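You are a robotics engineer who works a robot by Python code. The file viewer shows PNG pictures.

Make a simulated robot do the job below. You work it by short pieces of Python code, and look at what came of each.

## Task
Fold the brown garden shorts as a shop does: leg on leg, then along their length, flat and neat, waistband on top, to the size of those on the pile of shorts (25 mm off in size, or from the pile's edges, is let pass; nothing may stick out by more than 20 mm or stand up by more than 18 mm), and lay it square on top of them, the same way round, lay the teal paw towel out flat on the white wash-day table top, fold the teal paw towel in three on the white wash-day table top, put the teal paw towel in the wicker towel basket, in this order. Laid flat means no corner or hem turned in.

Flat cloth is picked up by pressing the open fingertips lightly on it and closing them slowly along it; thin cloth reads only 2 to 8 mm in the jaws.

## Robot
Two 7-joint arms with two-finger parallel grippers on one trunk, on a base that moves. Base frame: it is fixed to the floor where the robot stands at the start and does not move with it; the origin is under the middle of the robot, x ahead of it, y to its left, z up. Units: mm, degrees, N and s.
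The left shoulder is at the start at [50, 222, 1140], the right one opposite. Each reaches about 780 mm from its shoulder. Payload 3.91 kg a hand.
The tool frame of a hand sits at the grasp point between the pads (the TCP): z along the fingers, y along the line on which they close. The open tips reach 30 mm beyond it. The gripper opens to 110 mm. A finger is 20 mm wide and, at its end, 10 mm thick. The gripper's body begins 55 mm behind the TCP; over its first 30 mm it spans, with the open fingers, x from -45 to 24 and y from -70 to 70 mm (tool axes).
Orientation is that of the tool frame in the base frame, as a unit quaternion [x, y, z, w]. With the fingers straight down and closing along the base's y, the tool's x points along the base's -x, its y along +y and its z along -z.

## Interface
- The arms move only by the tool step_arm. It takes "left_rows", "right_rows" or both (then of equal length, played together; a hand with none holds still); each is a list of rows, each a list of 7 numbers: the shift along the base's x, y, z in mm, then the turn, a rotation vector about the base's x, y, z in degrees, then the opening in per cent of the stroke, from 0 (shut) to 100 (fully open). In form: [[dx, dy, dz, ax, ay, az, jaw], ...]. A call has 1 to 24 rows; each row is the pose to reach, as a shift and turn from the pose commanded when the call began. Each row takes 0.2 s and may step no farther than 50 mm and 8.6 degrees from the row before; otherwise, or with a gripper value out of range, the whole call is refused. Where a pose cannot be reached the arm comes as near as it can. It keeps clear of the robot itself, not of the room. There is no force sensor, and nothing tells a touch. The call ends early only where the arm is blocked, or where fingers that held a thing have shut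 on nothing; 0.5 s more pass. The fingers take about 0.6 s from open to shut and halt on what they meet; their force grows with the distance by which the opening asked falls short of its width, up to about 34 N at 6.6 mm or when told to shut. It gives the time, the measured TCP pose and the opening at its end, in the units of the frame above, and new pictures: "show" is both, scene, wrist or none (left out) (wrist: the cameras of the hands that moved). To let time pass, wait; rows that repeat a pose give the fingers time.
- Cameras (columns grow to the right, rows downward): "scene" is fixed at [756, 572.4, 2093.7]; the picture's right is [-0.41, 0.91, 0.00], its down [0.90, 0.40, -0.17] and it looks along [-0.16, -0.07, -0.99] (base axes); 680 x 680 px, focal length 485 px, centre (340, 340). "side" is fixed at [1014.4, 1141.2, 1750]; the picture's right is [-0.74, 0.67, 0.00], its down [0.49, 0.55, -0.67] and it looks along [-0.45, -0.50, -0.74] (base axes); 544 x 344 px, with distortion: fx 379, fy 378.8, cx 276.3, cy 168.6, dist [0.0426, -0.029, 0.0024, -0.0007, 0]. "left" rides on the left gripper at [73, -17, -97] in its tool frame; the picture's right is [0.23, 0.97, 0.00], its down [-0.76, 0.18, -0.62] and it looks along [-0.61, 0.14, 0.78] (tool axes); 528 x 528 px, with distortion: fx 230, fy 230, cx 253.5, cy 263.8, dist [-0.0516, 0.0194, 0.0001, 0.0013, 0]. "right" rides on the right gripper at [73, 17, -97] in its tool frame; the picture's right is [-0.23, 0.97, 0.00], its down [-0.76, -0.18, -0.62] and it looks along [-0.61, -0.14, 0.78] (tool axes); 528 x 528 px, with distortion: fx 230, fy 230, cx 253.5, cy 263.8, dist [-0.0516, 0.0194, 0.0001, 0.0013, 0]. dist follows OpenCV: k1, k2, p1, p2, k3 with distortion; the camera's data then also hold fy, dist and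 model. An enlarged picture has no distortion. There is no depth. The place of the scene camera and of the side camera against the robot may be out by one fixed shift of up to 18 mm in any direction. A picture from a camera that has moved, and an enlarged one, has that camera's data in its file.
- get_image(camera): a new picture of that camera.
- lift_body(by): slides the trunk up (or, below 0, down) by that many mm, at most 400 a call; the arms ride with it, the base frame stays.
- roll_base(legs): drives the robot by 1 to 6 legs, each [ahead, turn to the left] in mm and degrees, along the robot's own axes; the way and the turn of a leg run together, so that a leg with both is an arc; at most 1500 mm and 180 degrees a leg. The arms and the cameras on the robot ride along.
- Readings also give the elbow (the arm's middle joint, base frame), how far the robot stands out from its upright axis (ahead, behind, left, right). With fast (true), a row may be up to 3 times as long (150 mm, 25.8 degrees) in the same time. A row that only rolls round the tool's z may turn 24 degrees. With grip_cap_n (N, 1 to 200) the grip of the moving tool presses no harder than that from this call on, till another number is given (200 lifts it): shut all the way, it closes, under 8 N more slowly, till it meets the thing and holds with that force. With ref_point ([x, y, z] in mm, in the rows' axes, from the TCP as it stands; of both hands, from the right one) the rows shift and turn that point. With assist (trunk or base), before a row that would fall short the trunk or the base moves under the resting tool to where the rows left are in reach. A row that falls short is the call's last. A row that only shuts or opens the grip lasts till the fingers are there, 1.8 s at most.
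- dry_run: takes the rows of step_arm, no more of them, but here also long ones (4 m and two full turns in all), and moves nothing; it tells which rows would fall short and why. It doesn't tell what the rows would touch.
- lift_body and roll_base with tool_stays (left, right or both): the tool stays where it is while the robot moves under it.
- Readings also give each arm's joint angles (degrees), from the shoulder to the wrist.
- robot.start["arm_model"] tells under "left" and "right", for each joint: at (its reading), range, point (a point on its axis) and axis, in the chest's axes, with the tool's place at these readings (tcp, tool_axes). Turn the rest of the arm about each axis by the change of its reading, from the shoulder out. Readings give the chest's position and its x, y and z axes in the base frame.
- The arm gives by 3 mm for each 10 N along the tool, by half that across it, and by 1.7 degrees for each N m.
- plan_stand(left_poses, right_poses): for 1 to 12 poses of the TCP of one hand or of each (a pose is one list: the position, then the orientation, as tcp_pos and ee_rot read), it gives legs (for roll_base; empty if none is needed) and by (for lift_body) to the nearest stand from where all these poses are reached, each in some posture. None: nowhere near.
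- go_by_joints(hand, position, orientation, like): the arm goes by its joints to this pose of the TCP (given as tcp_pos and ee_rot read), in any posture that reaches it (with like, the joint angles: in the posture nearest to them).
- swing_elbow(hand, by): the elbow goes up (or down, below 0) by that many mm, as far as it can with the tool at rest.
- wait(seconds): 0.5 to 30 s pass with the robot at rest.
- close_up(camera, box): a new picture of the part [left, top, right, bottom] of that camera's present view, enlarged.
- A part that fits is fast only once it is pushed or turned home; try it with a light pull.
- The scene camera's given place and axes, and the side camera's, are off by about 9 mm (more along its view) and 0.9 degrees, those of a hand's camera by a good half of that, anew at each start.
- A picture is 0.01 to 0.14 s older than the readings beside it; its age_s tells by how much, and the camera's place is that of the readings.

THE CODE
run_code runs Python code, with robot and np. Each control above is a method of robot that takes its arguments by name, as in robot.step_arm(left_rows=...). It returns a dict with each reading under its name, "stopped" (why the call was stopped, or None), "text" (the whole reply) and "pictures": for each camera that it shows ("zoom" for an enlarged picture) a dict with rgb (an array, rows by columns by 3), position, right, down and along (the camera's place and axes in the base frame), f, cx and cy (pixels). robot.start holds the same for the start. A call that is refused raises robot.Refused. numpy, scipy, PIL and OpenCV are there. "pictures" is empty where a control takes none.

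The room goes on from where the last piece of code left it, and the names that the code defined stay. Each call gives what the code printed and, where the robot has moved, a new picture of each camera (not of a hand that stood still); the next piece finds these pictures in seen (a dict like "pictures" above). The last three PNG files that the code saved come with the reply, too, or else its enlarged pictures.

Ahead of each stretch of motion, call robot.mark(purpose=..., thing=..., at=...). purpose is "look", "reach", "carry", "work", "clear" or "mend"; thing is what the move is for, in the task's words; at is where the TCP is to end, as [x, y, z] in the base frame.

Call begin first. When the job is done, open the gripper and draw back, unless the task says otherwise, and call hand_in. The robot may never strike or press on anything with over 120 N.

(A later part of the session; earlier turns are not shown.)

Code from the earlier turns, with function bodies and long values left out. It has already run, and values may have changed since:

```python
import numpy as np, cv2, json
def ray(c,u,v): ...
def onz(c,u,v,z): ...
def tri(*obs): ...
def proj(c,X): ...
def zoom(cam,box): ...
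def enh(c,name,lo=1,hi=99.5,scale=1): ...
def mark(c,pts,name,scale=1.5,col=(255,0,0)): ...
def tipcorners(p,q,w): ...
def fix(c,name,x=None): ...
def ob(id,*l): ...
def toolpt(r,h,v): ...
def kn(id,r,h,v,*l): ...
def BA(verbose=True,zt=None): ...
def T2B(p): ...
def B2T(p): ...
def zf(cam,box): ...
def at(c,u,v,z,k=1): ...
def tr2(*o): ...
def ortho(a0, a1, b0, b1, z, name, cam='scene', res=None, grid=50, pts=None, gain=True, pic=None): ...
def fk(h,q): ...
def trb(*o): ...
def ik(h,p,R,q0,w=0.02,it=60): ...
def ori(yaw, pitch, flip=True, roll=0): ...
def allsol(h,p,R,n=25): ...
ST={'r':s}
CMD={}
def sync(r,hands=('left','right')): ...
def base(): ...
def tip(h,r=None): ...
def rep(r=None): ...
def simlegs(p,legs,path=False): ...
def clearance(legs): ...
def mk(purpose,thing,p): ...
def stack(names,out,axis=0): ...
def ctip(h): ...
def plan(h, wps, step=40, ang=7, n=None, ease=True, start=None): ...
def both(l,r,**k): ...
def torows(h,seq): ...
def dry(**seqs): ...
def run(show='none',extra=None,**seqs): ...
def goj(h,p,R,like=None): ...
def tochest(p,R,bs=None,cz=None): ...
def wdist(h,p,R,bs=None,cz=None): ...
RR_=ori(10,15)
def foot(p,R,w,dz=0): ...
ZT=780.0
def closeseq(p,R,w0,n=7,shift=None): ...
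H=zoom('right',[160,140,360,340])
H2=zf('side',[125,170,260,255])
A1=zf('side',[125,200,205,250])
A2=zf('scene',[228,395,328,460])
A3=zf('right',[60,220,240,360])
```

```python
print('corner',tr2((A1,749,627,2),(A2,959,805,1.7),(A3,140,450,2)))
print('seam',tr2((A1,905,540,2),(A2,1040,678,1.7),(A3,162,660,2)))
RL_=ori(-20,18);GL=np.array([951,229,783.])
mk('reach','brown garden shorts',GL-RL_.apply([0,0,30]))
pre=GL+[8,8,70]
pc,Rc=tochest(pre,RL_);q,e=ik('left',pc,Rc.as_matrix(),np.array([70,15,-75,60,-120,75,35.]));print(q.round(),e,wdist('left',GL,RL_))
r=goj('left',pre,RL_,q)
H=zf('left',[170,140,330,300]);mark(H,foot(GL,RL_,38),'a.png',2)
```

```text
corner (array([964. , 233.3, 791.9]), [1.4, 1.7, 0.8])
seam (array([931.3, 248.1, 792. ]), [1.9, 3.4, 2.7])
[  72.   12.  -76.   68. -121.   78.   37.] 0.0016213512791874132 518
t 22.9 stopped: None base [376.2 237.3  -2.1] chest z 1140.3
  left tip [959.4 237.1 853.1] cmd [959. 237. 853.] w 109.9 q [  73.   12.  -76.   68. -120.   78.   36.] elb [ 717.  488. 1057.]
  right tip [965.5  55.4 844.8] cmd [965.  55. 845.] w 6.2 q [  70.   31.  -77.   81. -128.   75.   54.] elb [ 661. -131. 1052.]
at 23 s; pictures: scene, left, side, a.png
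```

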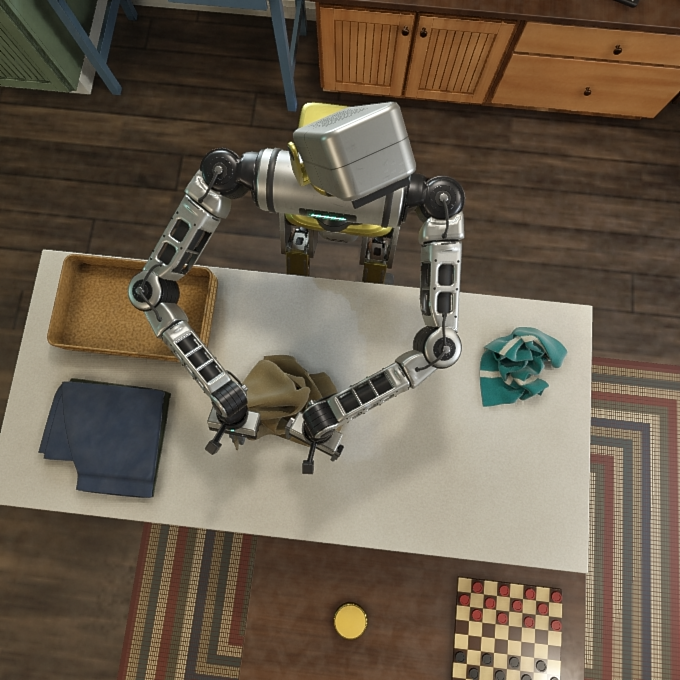

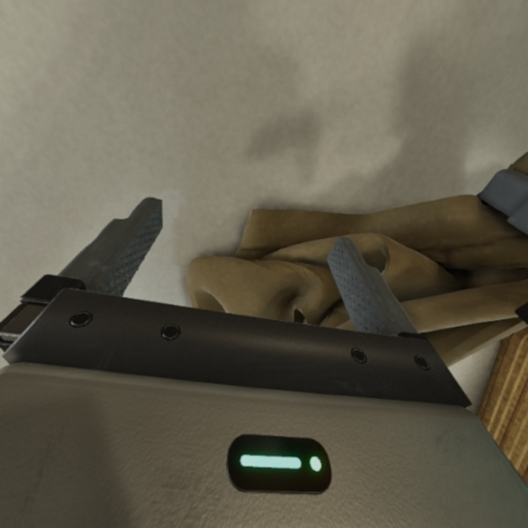

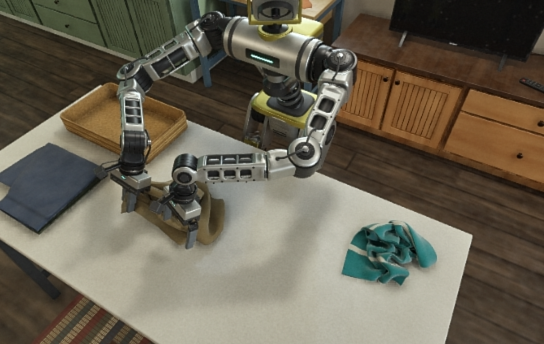

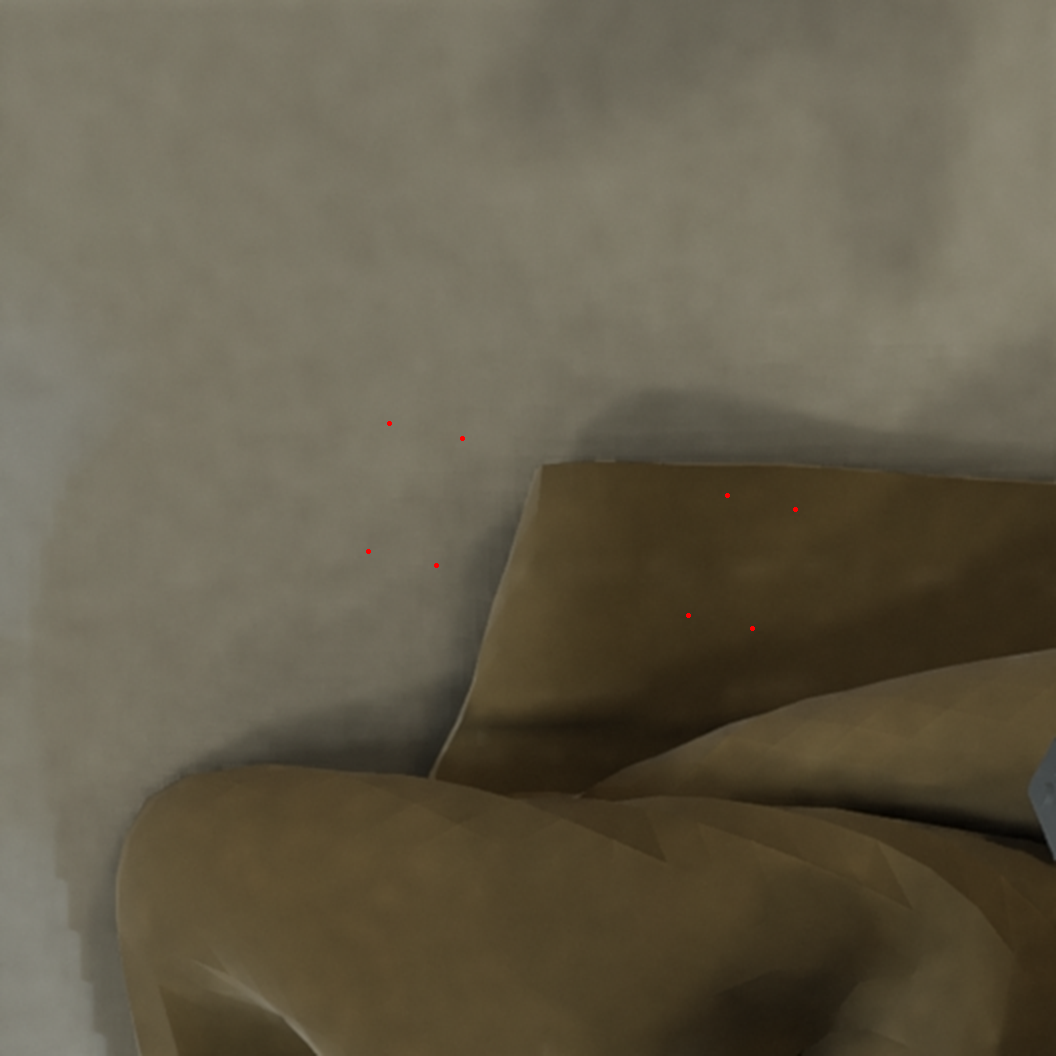

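```python
GL=np.array([950.5,229.5,782.7])
seq=plan('left',[(GL+[4,3,35],None,42),(GL+[0,0,6],None,40)],step=25)+[(GL+[0,0,2],RL_,40),(GL,RL_,40)]
r=run(left=seq)
H=zf('left',[150,130,350,330]);mark(H,[[0,0,0]],'a.png',1.5)
r=run(left=closeseq(GL,RL_,40,6))
H=zf('left',[150,130,350,330]);mark(H,[[0,0,0]],'b.png',1.5)
H2=zf('side',[150,200,240,257]);mark(H2,[[0,0,0]],'c.png',2)
```

```text
t 24.5 stopped: None base [376.2 237.3  -2.1] chest z 1140.4
  left tip [951.2 229.2 785.5] cmd [950.5 229.5 782.7] w 41.6 q [  67.   10.  -80.   63. -124.   70.   37.] elb [ 707.  477. 1027.]
  right tip [965.1  55.4 845.2] cmd [965.  55. 845.] w 6.2 q [  70.   31.  -77.   81. -128.   75.   54.] elb [ 661. -131. 1052.]
t 32.0 stopped: None base [376.2 237.3  -2.1] chest z 1140.3
  left tip [951.1 228.4 785.5] cmd [950.5 229.5 782.7] w 7.3 q [  67.   10.  -80.   64. -124.   70.   37.] elb [ 707.  477. 1026.]
  right tip [965.2  55.3 845.1] cmd [965.  55. 845.] w 6.2 q [  70.   31.  -77.   81. -128.   75.   54.] elb [ 661. -132. 1052.]
at 32 s; pictures: scene, left, side, a.png, b.png, c.png
```

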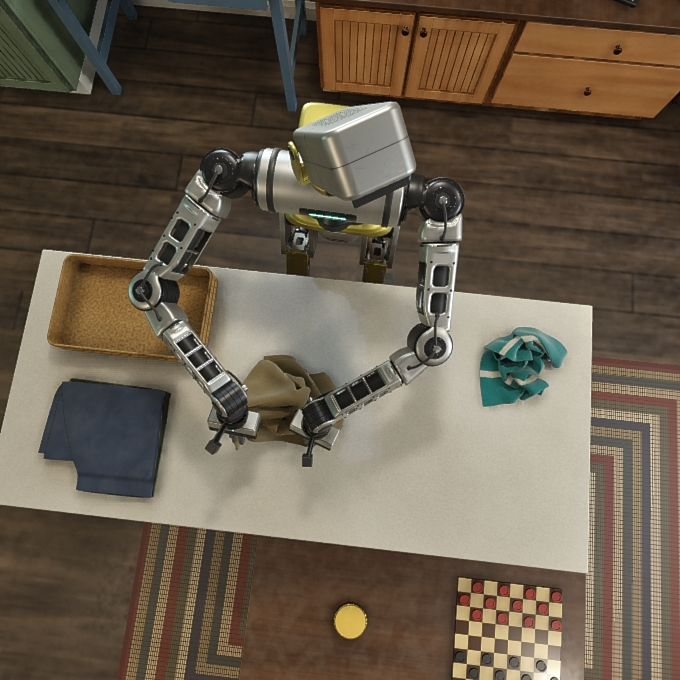

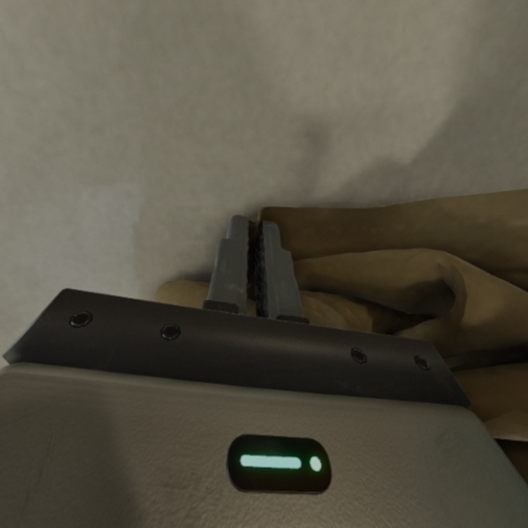

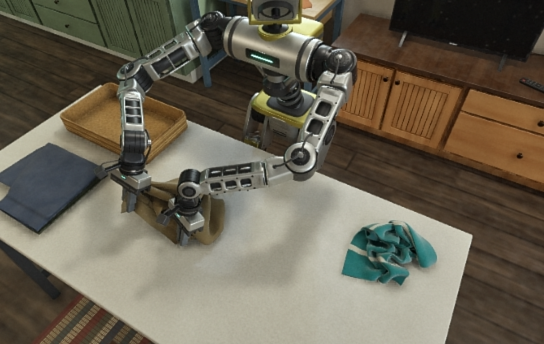

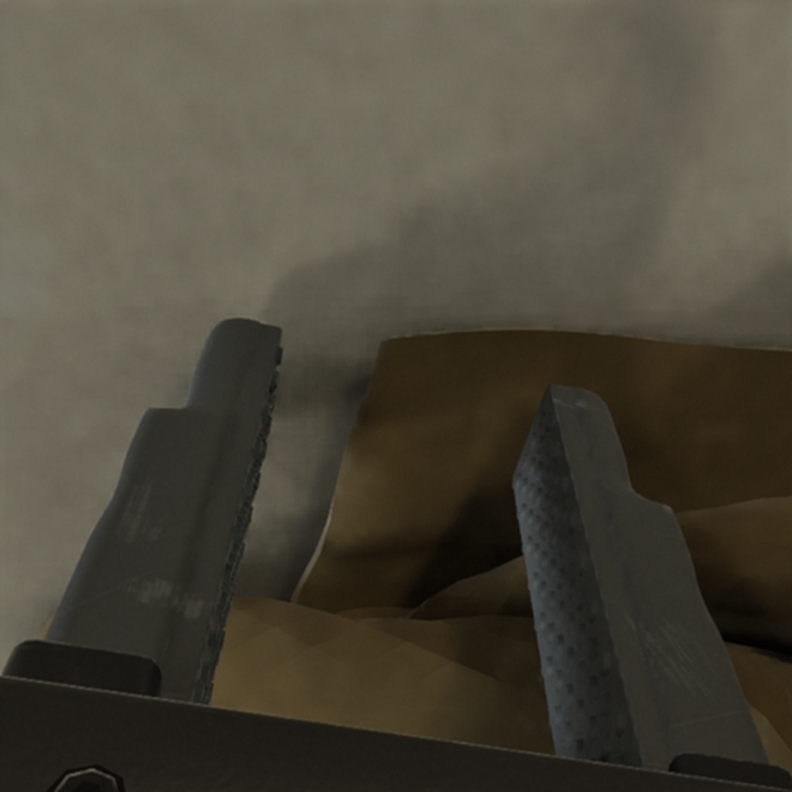

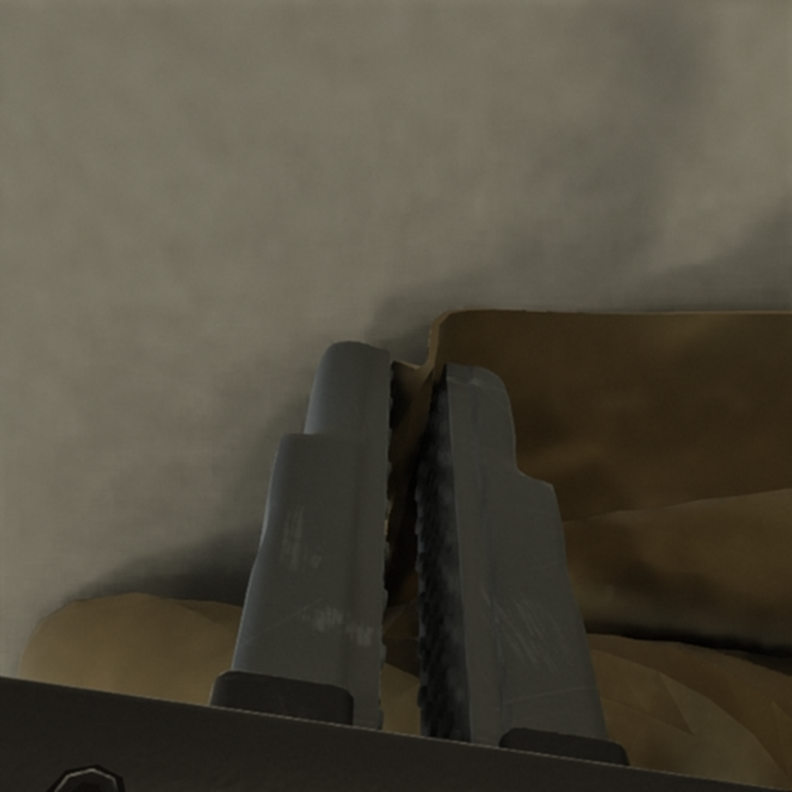

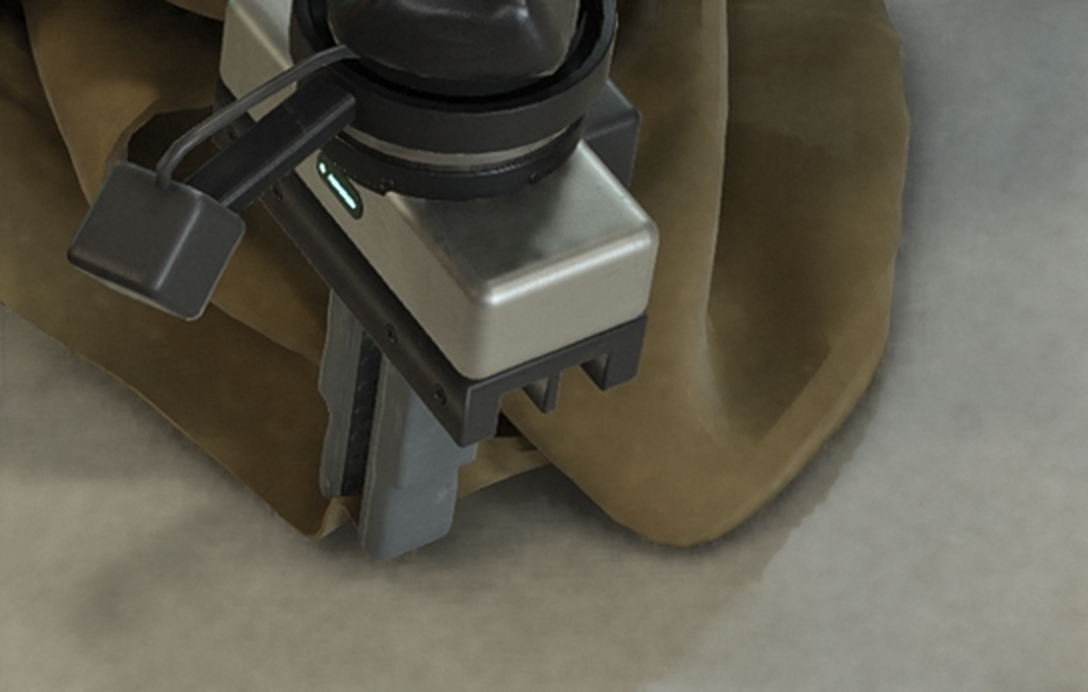

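```python
sq=both([([948,240,850],ori(-18,25),0),([915,300,1050],ori(-12,55),0),([880,342,1280],ori(-8,80),0)],
        [([960,50,875],ori(0,28),0),([918,104,1055],ori(6,55),0),([880,142,1280],ori(8,80),0)],step=36)
dry(**sq)
mk('work','brown garden shorts',[850,342,1285])
r=run(**sq)
H2=zf('side',[60,20,330,260]);mark(H2,[[0,0,0]],'a.png',2)
```

```text
dry: every row is in reach
t 36.2 stopped: None base [376.2 237.3  -2.1] chest z 1138.8
  left tip [ 880.3  342.  1279.7] cmd [ 880.  342. 1280.] w 3.0 q [  97.   39.  -56.  125. -141.   93.   63.] elb [ 677.  624. 1179.]
  right tip [ 880.3  142.2 1280.3] cmd [ 880.  142. 1280.] w 6.2 q [  99.   33.  -60.  121. -143.   90.   65.] elb [ 664. -145. 1189.]
at 36 s; pictures: scene, right, left, side, a.png
```

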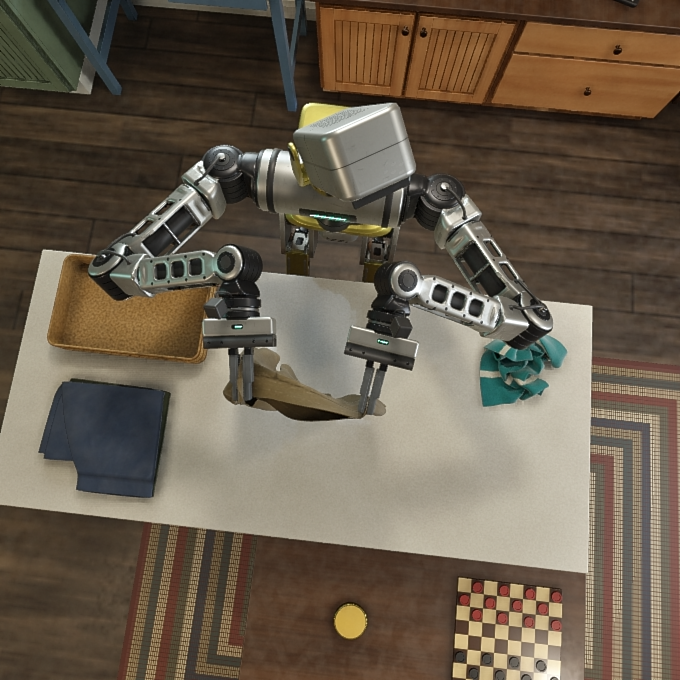

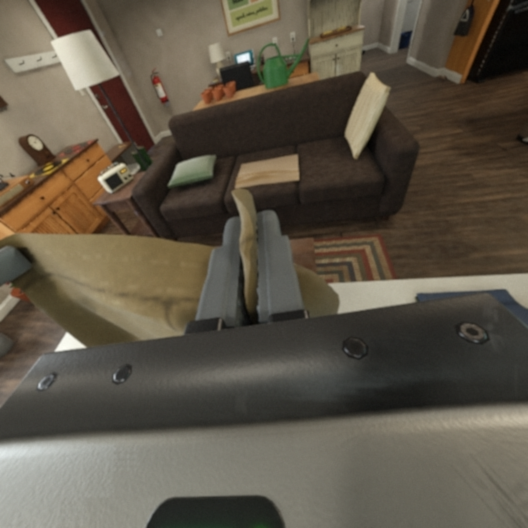

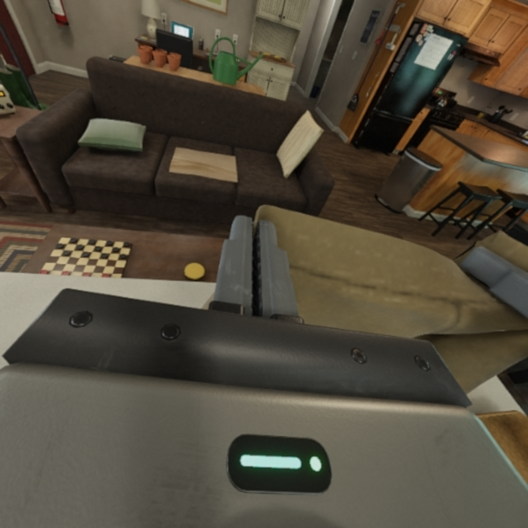

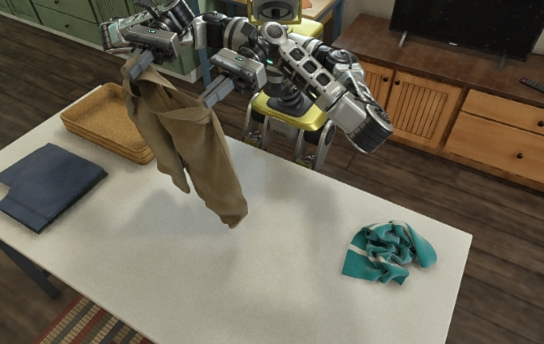

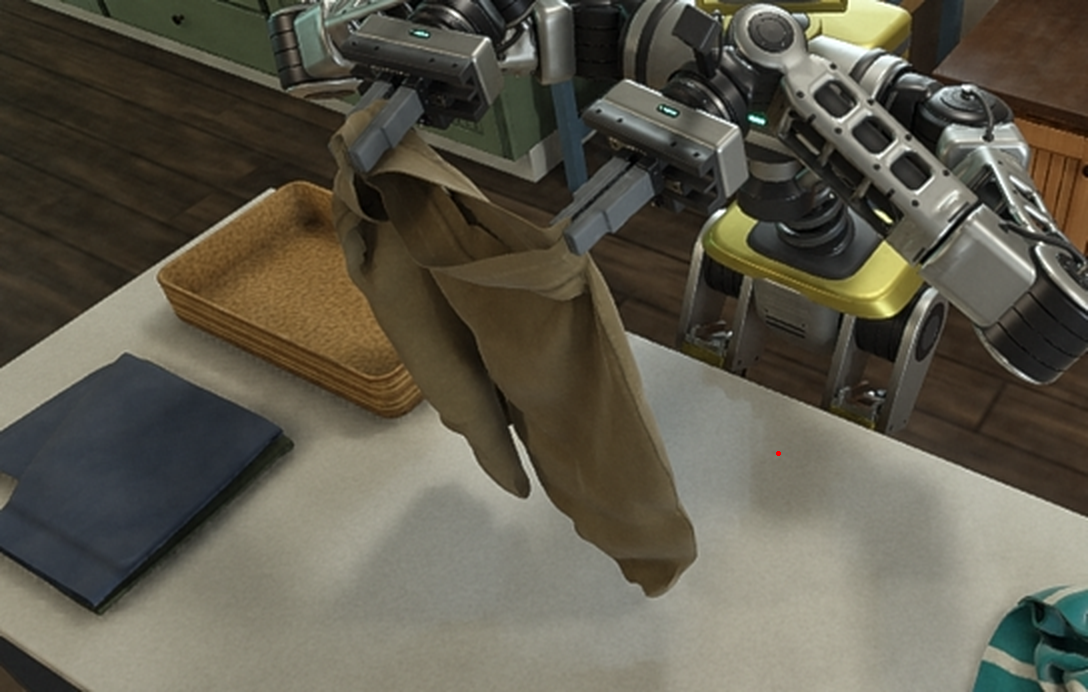

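```python
B1=zf('side',[112,40,232,135]);enh(B1,'a.png',scale=2)
B2=zf('scene',[215,335,395,435]);enh(B2,'b.png',scale=1.7)
B3=zf('left',[220,170,528,430]);enh(B3,'c.png',scale=2)
```

```text
at 41 s; pictures: a.png, b.png, c.png
```

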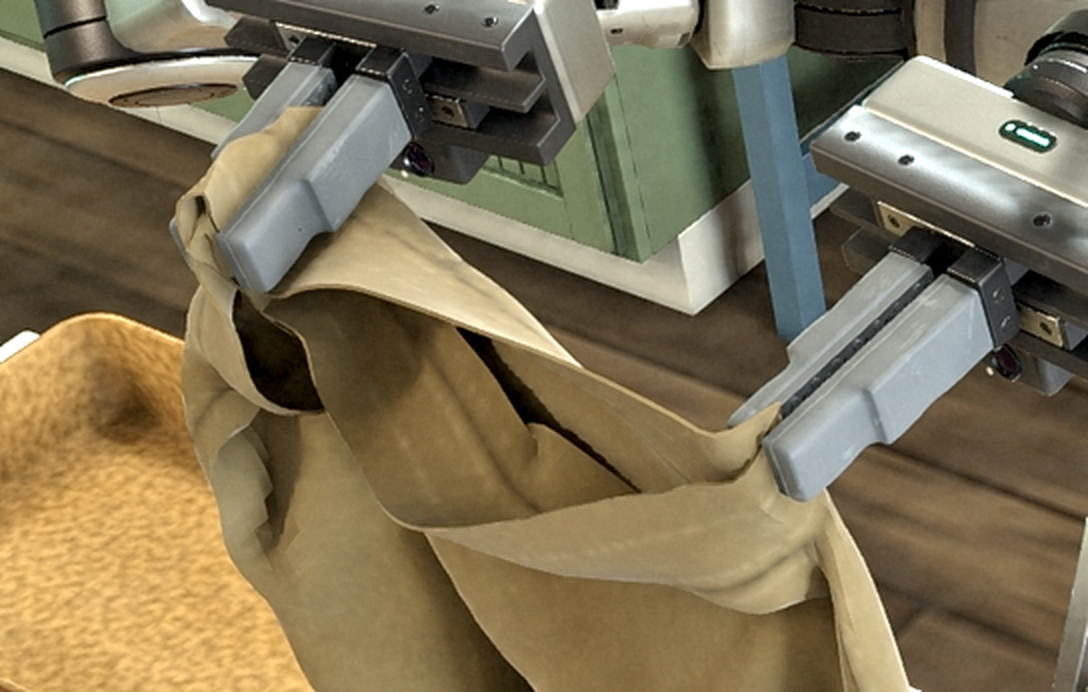

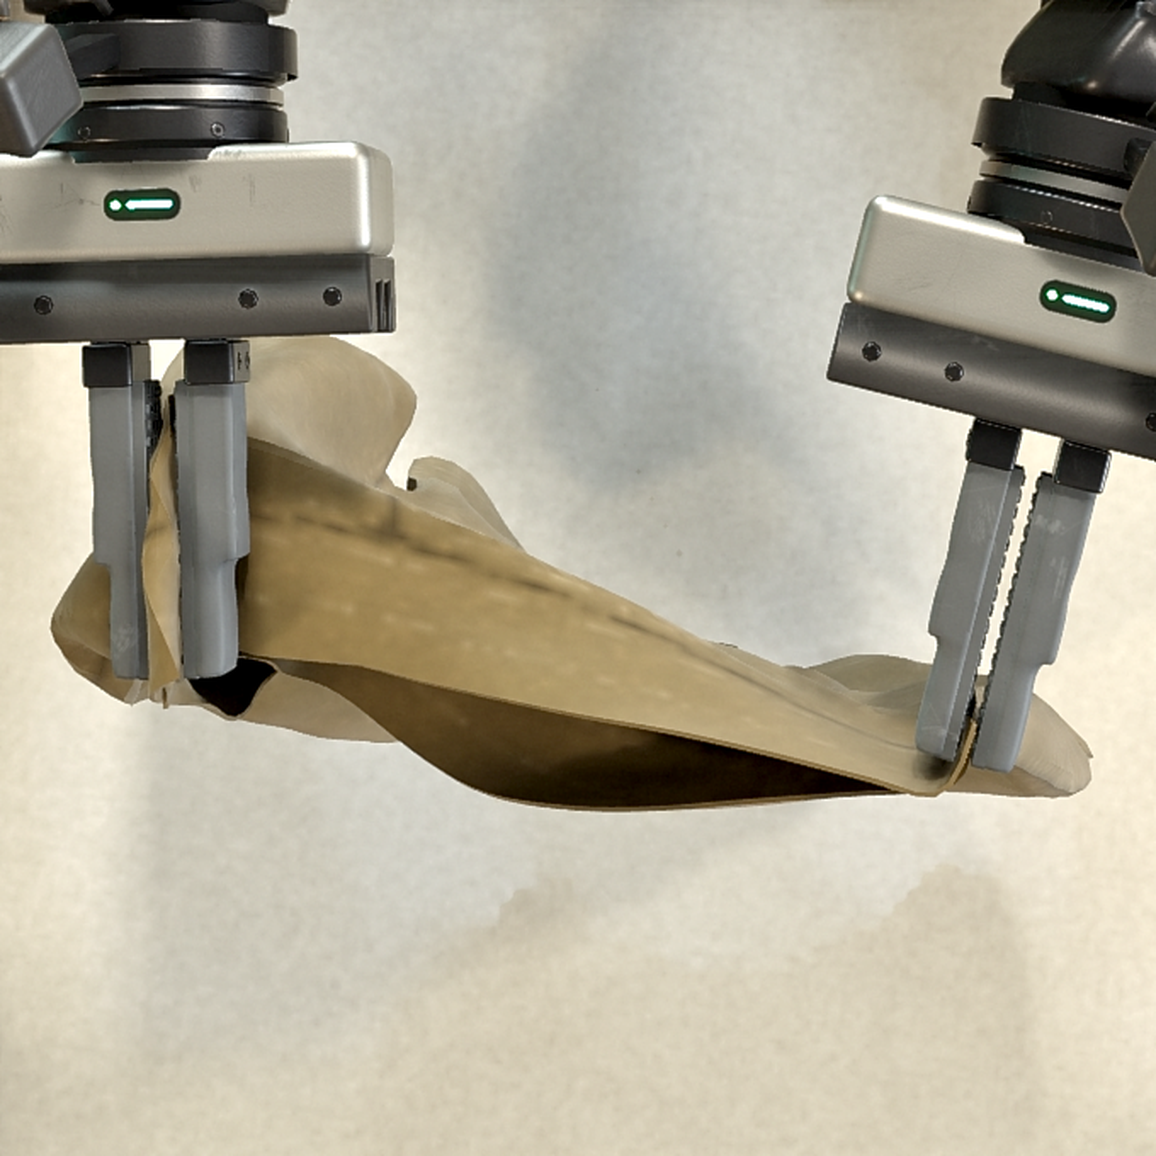

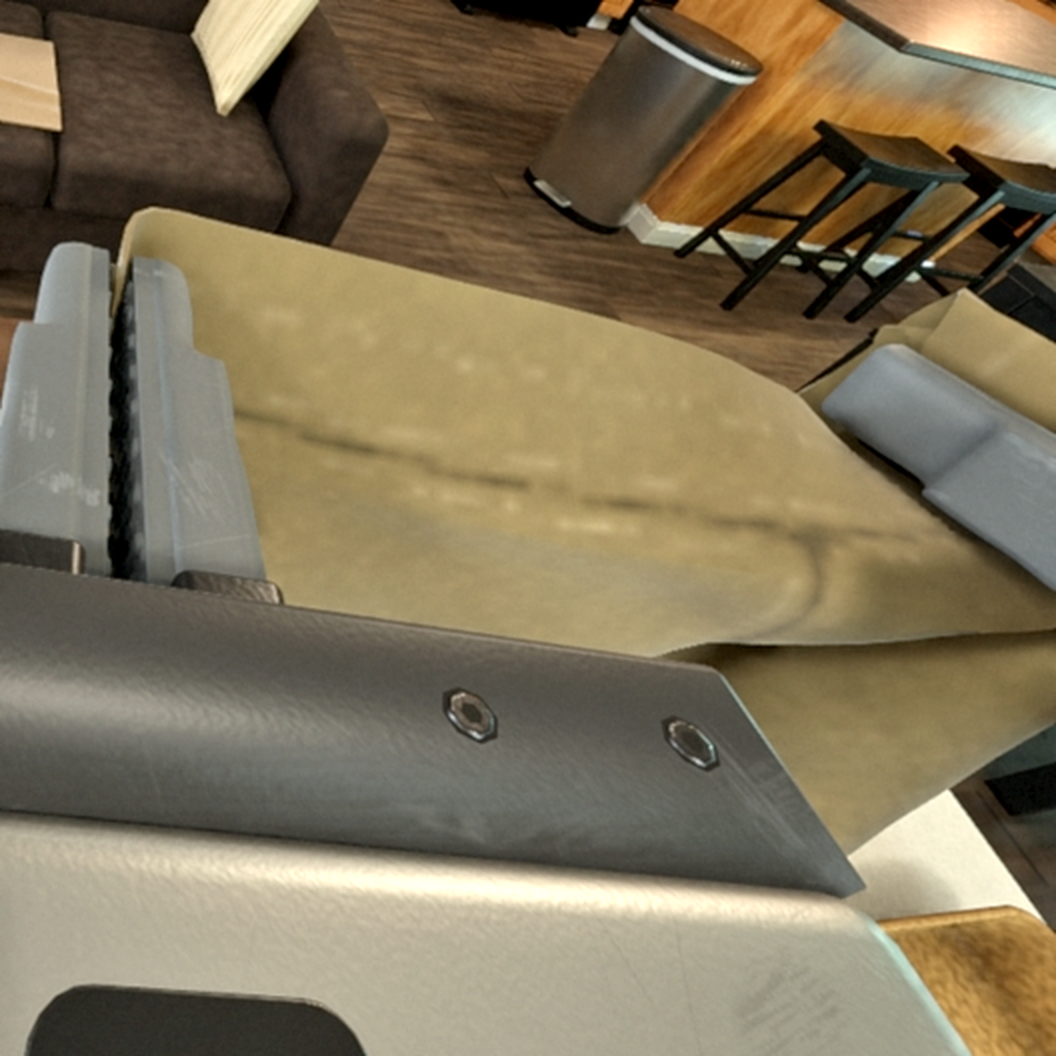

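```python
sq=both([([840,400,1430],ori(-15,75),0)],[([870,205,1270],ori(12,80),0),([850,310,1265],ori(20,80),0)],step=28)
print([round(np.linalg.norm(a[0]-b[0])) for a,b in zip(sq['left'],sq['right'])])
dry(**sq)
mk('mend','brown garden shorts',[820,300,1270])
r=run(**sq)
H2=zf('side',[60,0,330,260]);mark(H2,[[0,0,0]],'a.png',2)
```

```text
[193, 182, 173, 169, 170, 175, 183, 188]
dry: every row is in reach
t 42.5 stopped: None base [376.2 237.3  -2.1] chest z 1139.6
  left tip [ 840.1  399.5 1429.3] cmd [ 840.  400. 1430.] w 3.0 q [ 116.   40.  -43.  101. -114.   97.   40.] elb [ 647.  628. 1257.]
  right tip [ 850.3  310.4 1266. ] cmd [ 850.  310. 1265.] w 6.2 q [ 101.   10.  -67.  112. -149.   90.   71.] elb [ 704.  -28. 1206.]
at 43 s; pictures: scene, right, left, side, a.png
```

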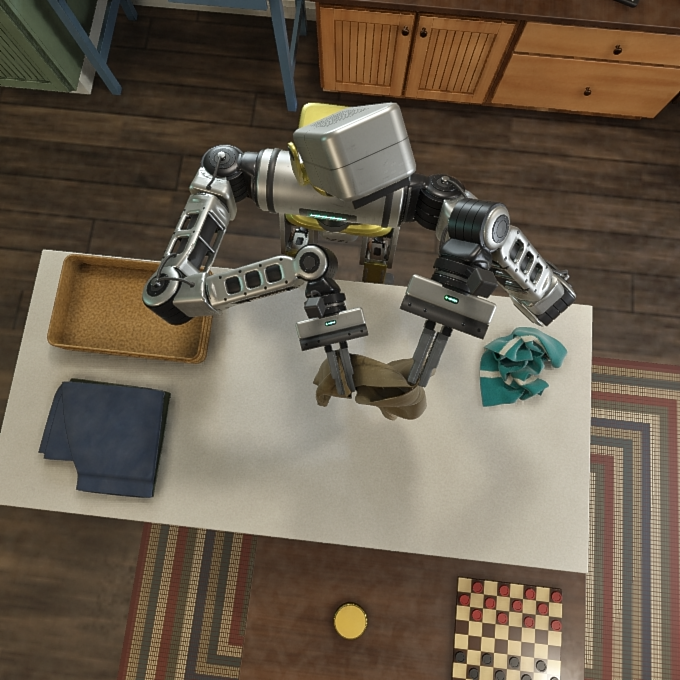

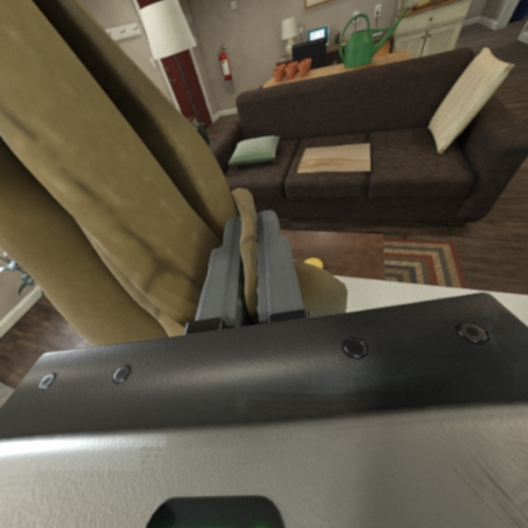

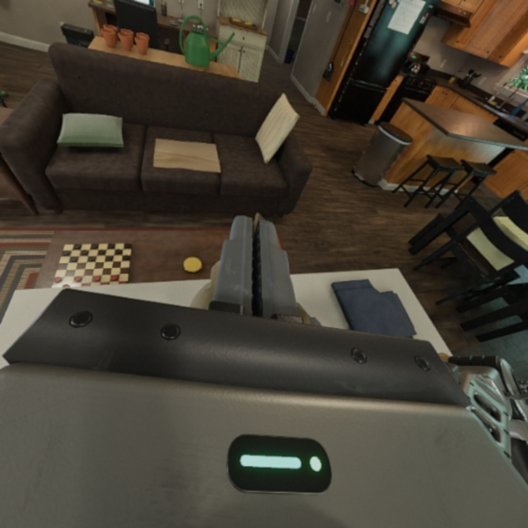

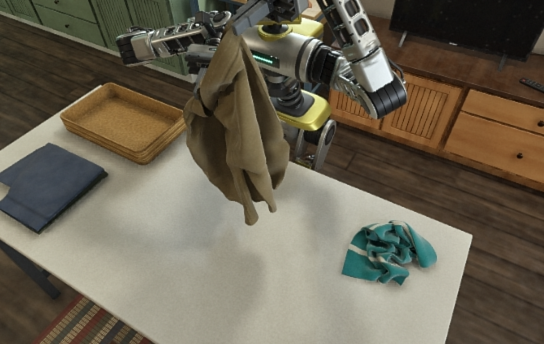

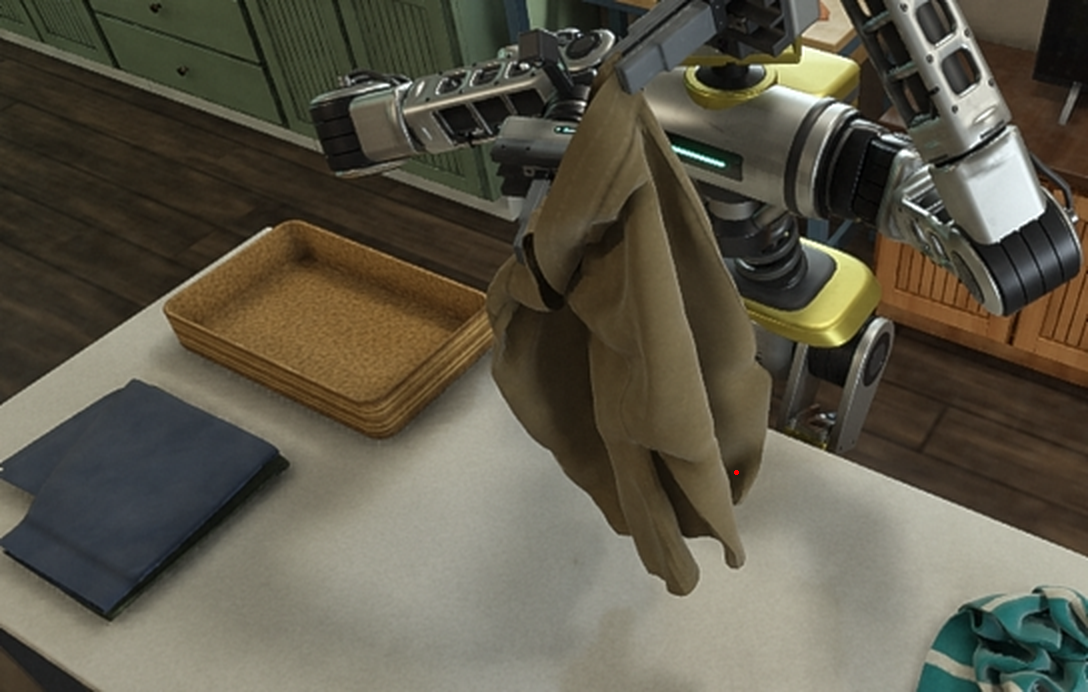

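```python
p=ctip('right');R=CMD['right'][1]
seq=[(p,R,35),(p+[-4,-3,0],R,70)]
seq+=plan('right',[([815,265,1240],ori(28,80),80),([785,245,1090],ori(50,80),80)],start=seq[-1],step=35)
dry(right=seq)
mk('mend','brown garden shorts',[770,225,1095])
r=run(right=seq)
r=robot.wait(seconds=1.0);ST['r']=r
C1=zf('side',[130,0,350,280]);mark(C1,[[0,0,0]],'a.png',2)
C2=zf('scene',[290,310,470,490]);mark(C2,[[0,0,0]],'b.png',1.5)
```

```text
dry: every row is in reach
t 49.0 stopped: None base [376.2 237.3  -2.1] chest z 1140.4
  left tip [ 840.6  399.9 1429.4] cmd [ 840.  400. 1430.] w 3.0 q [ 116.   40.  -43.  102. -115.   97.   40.] elb [ 647.  629. 1257.]
  right tip [ 785.2  245.  1089.6] cmd [ 785.  245. 1090.] w 80.2 q [  66.   47.  -68.  140. -156.   43.   57.] elb [ 609. -199. 1058.]
at 51 s; pictures: scene, right, side, a.png, b.png
```

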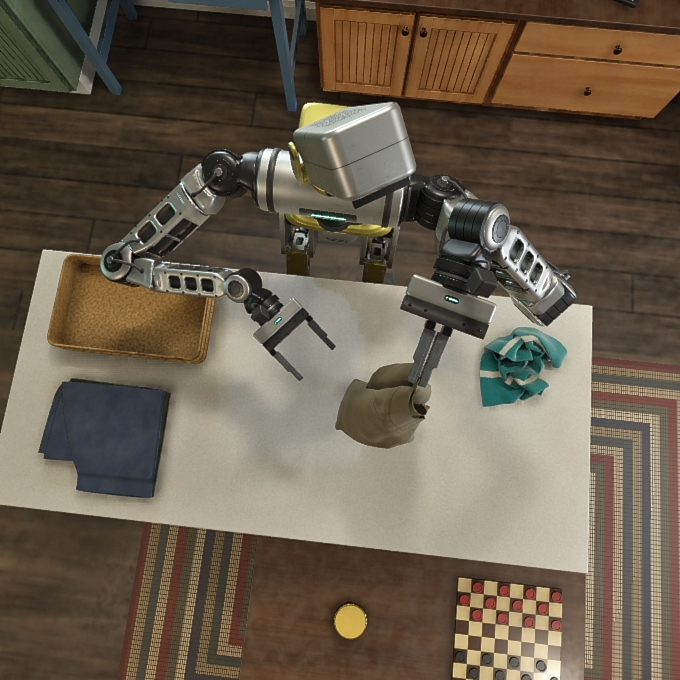

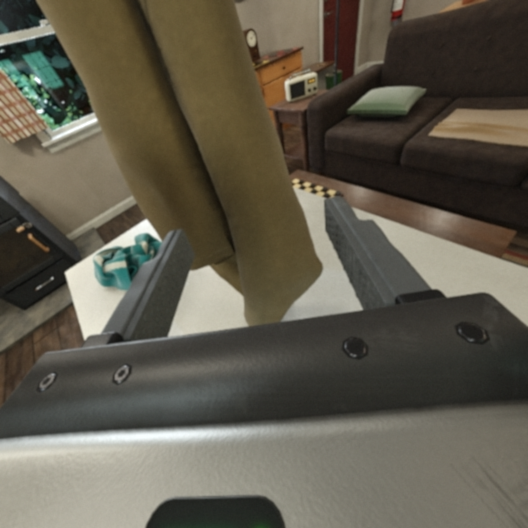

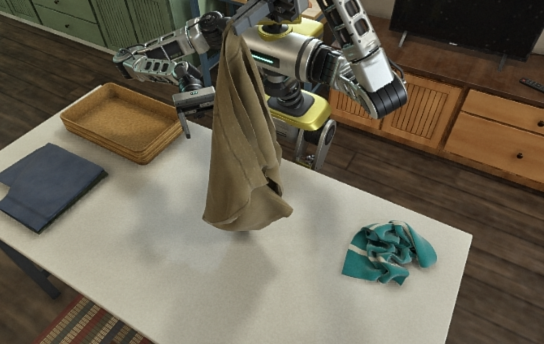

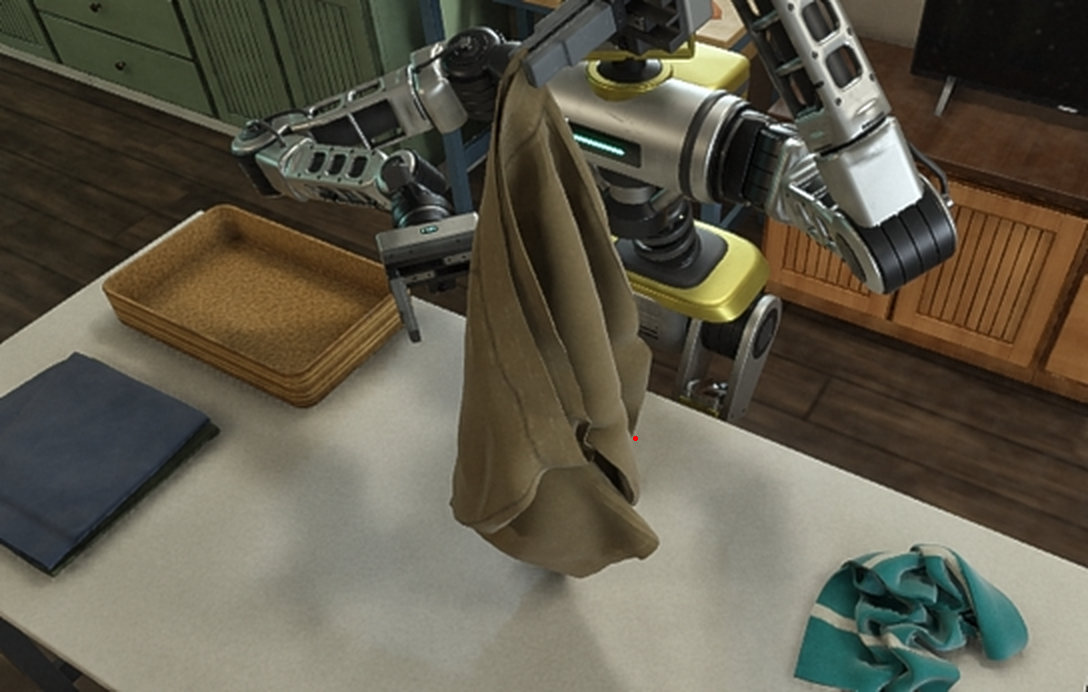

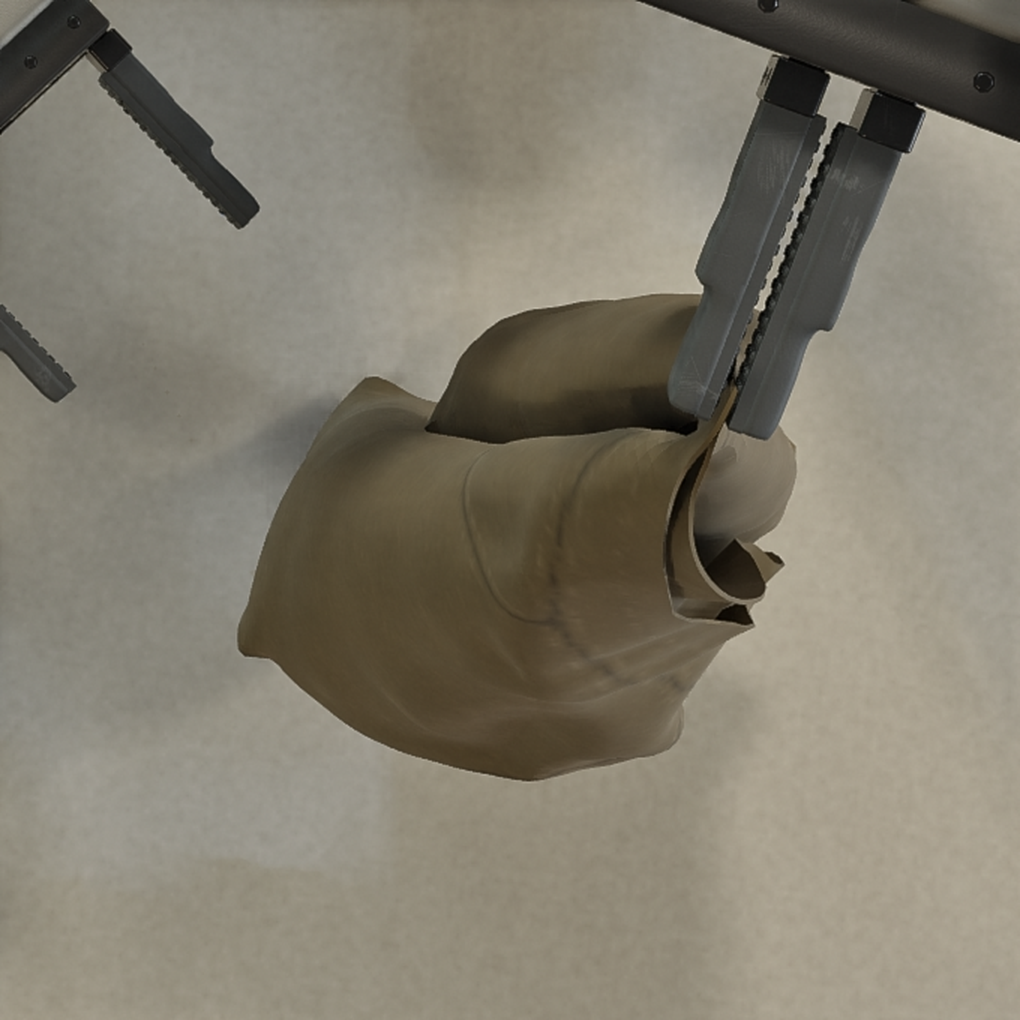

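```python
D1=zf('side',[200,140,305,240]);enh(D1,'a.png',scale=2)
D2=zf('scene',[385,380,445,440]);enh(D2,'b.png',scale=1.3)
print(tr2((C1,582,465,2),(C2,752,625,1.5)))
def simseq(h,seq,q0=None,bs=None,cz=None,every=1):
    q=np.array(ST['r'][h+'_joint angles'] if q0 is None else q0,float);out=[]
    for p,R,w in seq[::every]+[seq[-1]]:
        pc,Rc=tochest(p,R,bs,cz);q,e=ik(h,pc,Rc.as_matrix(),q,w=.05);out.append(np.r_[q,e,fk(h,q)[2][3]])
    return np.array(out).round()
st=(ctip('left')+[0,0,95],CMD['left'][1],0)
sl=plan('left',[([790,330,1490],ori(-75,65),0),([715,270,1450],ori(-145,50),0)],start=st)
print(simseq('left',sl,cz=1235,every=3))
st=(ctip('right')+[0,0,95],CMD['right'][1],80)
sr=plan('right',[([790,120,1130],ori(85,85),70),([775,130,1070],ori(120,85),70),([730,220,1070],ori(120,85),70)],start=st)
print(simseq('right',sr,cz=1235,every=3))
```

```text
(array([ 877.4,  459.8, 1092.5]), [7.2, 7.2])
[[ 115.   40.  -42.  102. -112.   96.   39.    0.  258.  403.  114.]
 [ 110.   40.  -34.   99.  -99.   92.   26.    0.  265.  406.   94.]
 [ 105.   37.  -28.   93.  -86.   92.   13.    0.  279.  395.   80.]
 [ 102.   32.  -25.   84.  -75.   96.    0.    0.  296.  374.   73.]
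 [ 102.   26.  -23.   75.  -67.  103.  -12.    0.  311.  345.   76.]
 [ 104.   19.  -24.   66.  -61.  112.  -24.    0.  321.  310.   87.]
 [ 116.   21.  -54.   55.  -34.  112.  -45.    0.  300.  316.  133.]
 [ 135.   20.  -99.   55.   -1.  112.  -73.   16.  256.  307.  198.]
 [ 135.   20. -100.   56.   -0.  112.  -75.   20.  255.  305.  200.]]
[[  66.   53.  -69.  139. -152.   35.   54.    0.  232. -448.  -72.]
 [  21.   46.  -15.  124.  -77.   48.  -37.    0.  145. -431. -191.]
 [  25.   38.  -13.  104.  -59.   73.  -60.    0.  166. -404. -207.]
 [  33.   31.  -20.   86.  -55.   93.  -72.    0.  207. -371. -205.]
 [  40.   25.  -26.   75.  -55.  106.  -77.    0.  239. -341. -198.]
 [  34.   20.  -30.   89.  -60.   94.  -71.    0.  223. -316. -224.]
 [  34.   20.  -30.   89.  -60.   94.  -71.    0.  223. -316. -224.]]
at 55 s; pictures: a.png, b.png
```

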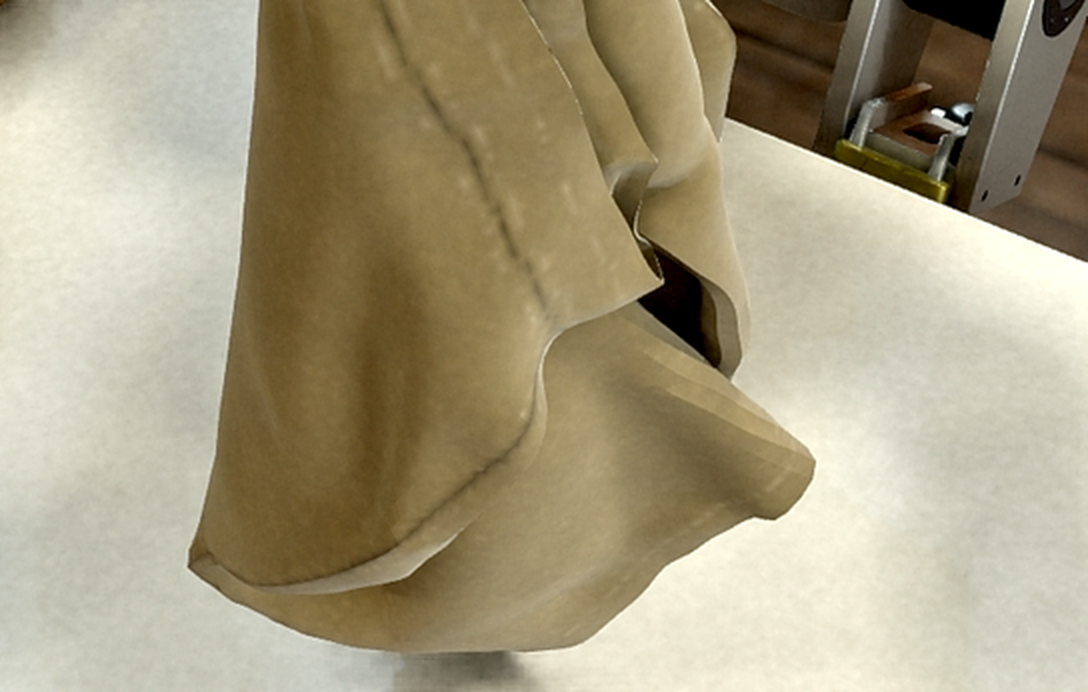

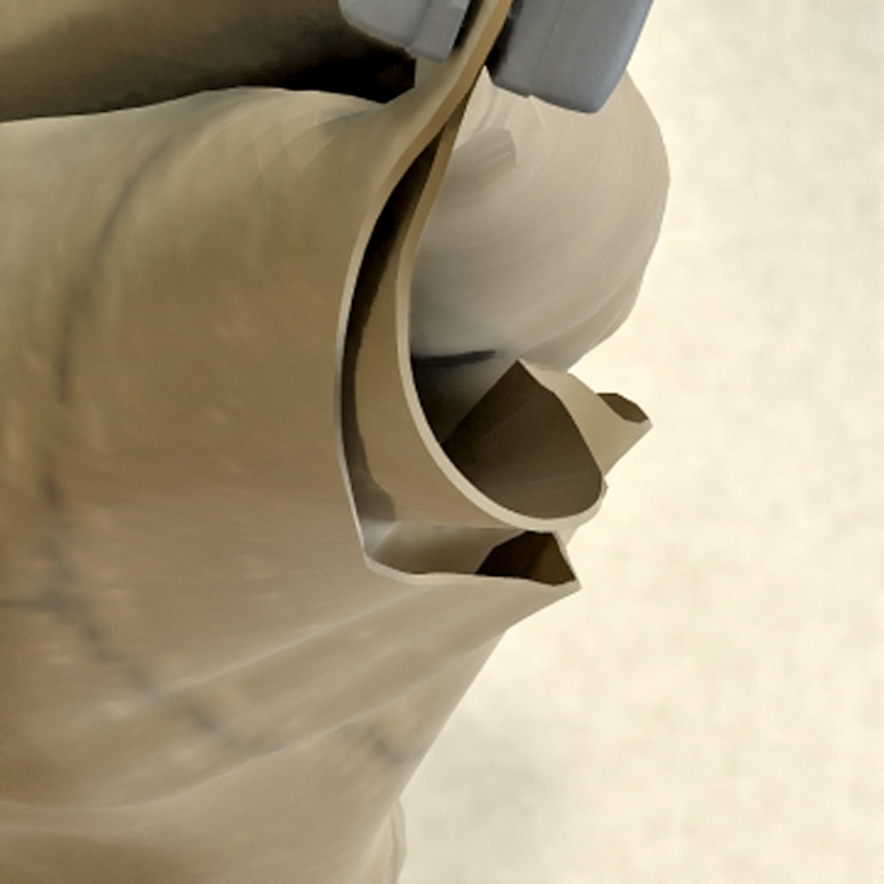

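```python
for q in((578,585),(650,425),(520,362),(370,562)):
    print(q,tr2((D1,663,283,2),(D2,*q,1.3)))
print('band',tr2((D1,552,332,2),(D2,403,765,1.3)))
print('kink',tr2((D1,657,161,2),(D2,605,488,1.3)),tr2((D1,657,161,2),(D2,520,362,1.3)))
D3=zf('scene',[320,350,440,460]);mark(D3,[[0,0,0]],'a.png',1.3)
D4=zf('right',[150,150,400,350]);mark(D4,[[0,0,0]],'b.png',1.5)
```

```text
(578, 585) (array([ 865.9,  472. , 1106.9]), [8.2, 8.2])
(650, 425) (array([ 849.9,  474. , 1095.9]), [2.0, 2.0])
(520, 362) (array([ 839.3,  462.1, 1076.6]), [2.5, 2.5])
(370, 562) (array([ 858.7,  455.2, 1087. ]), [18.8, 18.8])
band (array([ 893.4,  449.8, 1099.2]), [5.8, 5.8])
kink (array([ 855.4,  466.3, 1151.1]), [6.9, 6.9]) (array([ 839.8,  456.9, 1132. ]), [6.6, 6.6])
at 55 s; pictures: a.png, b.png
```

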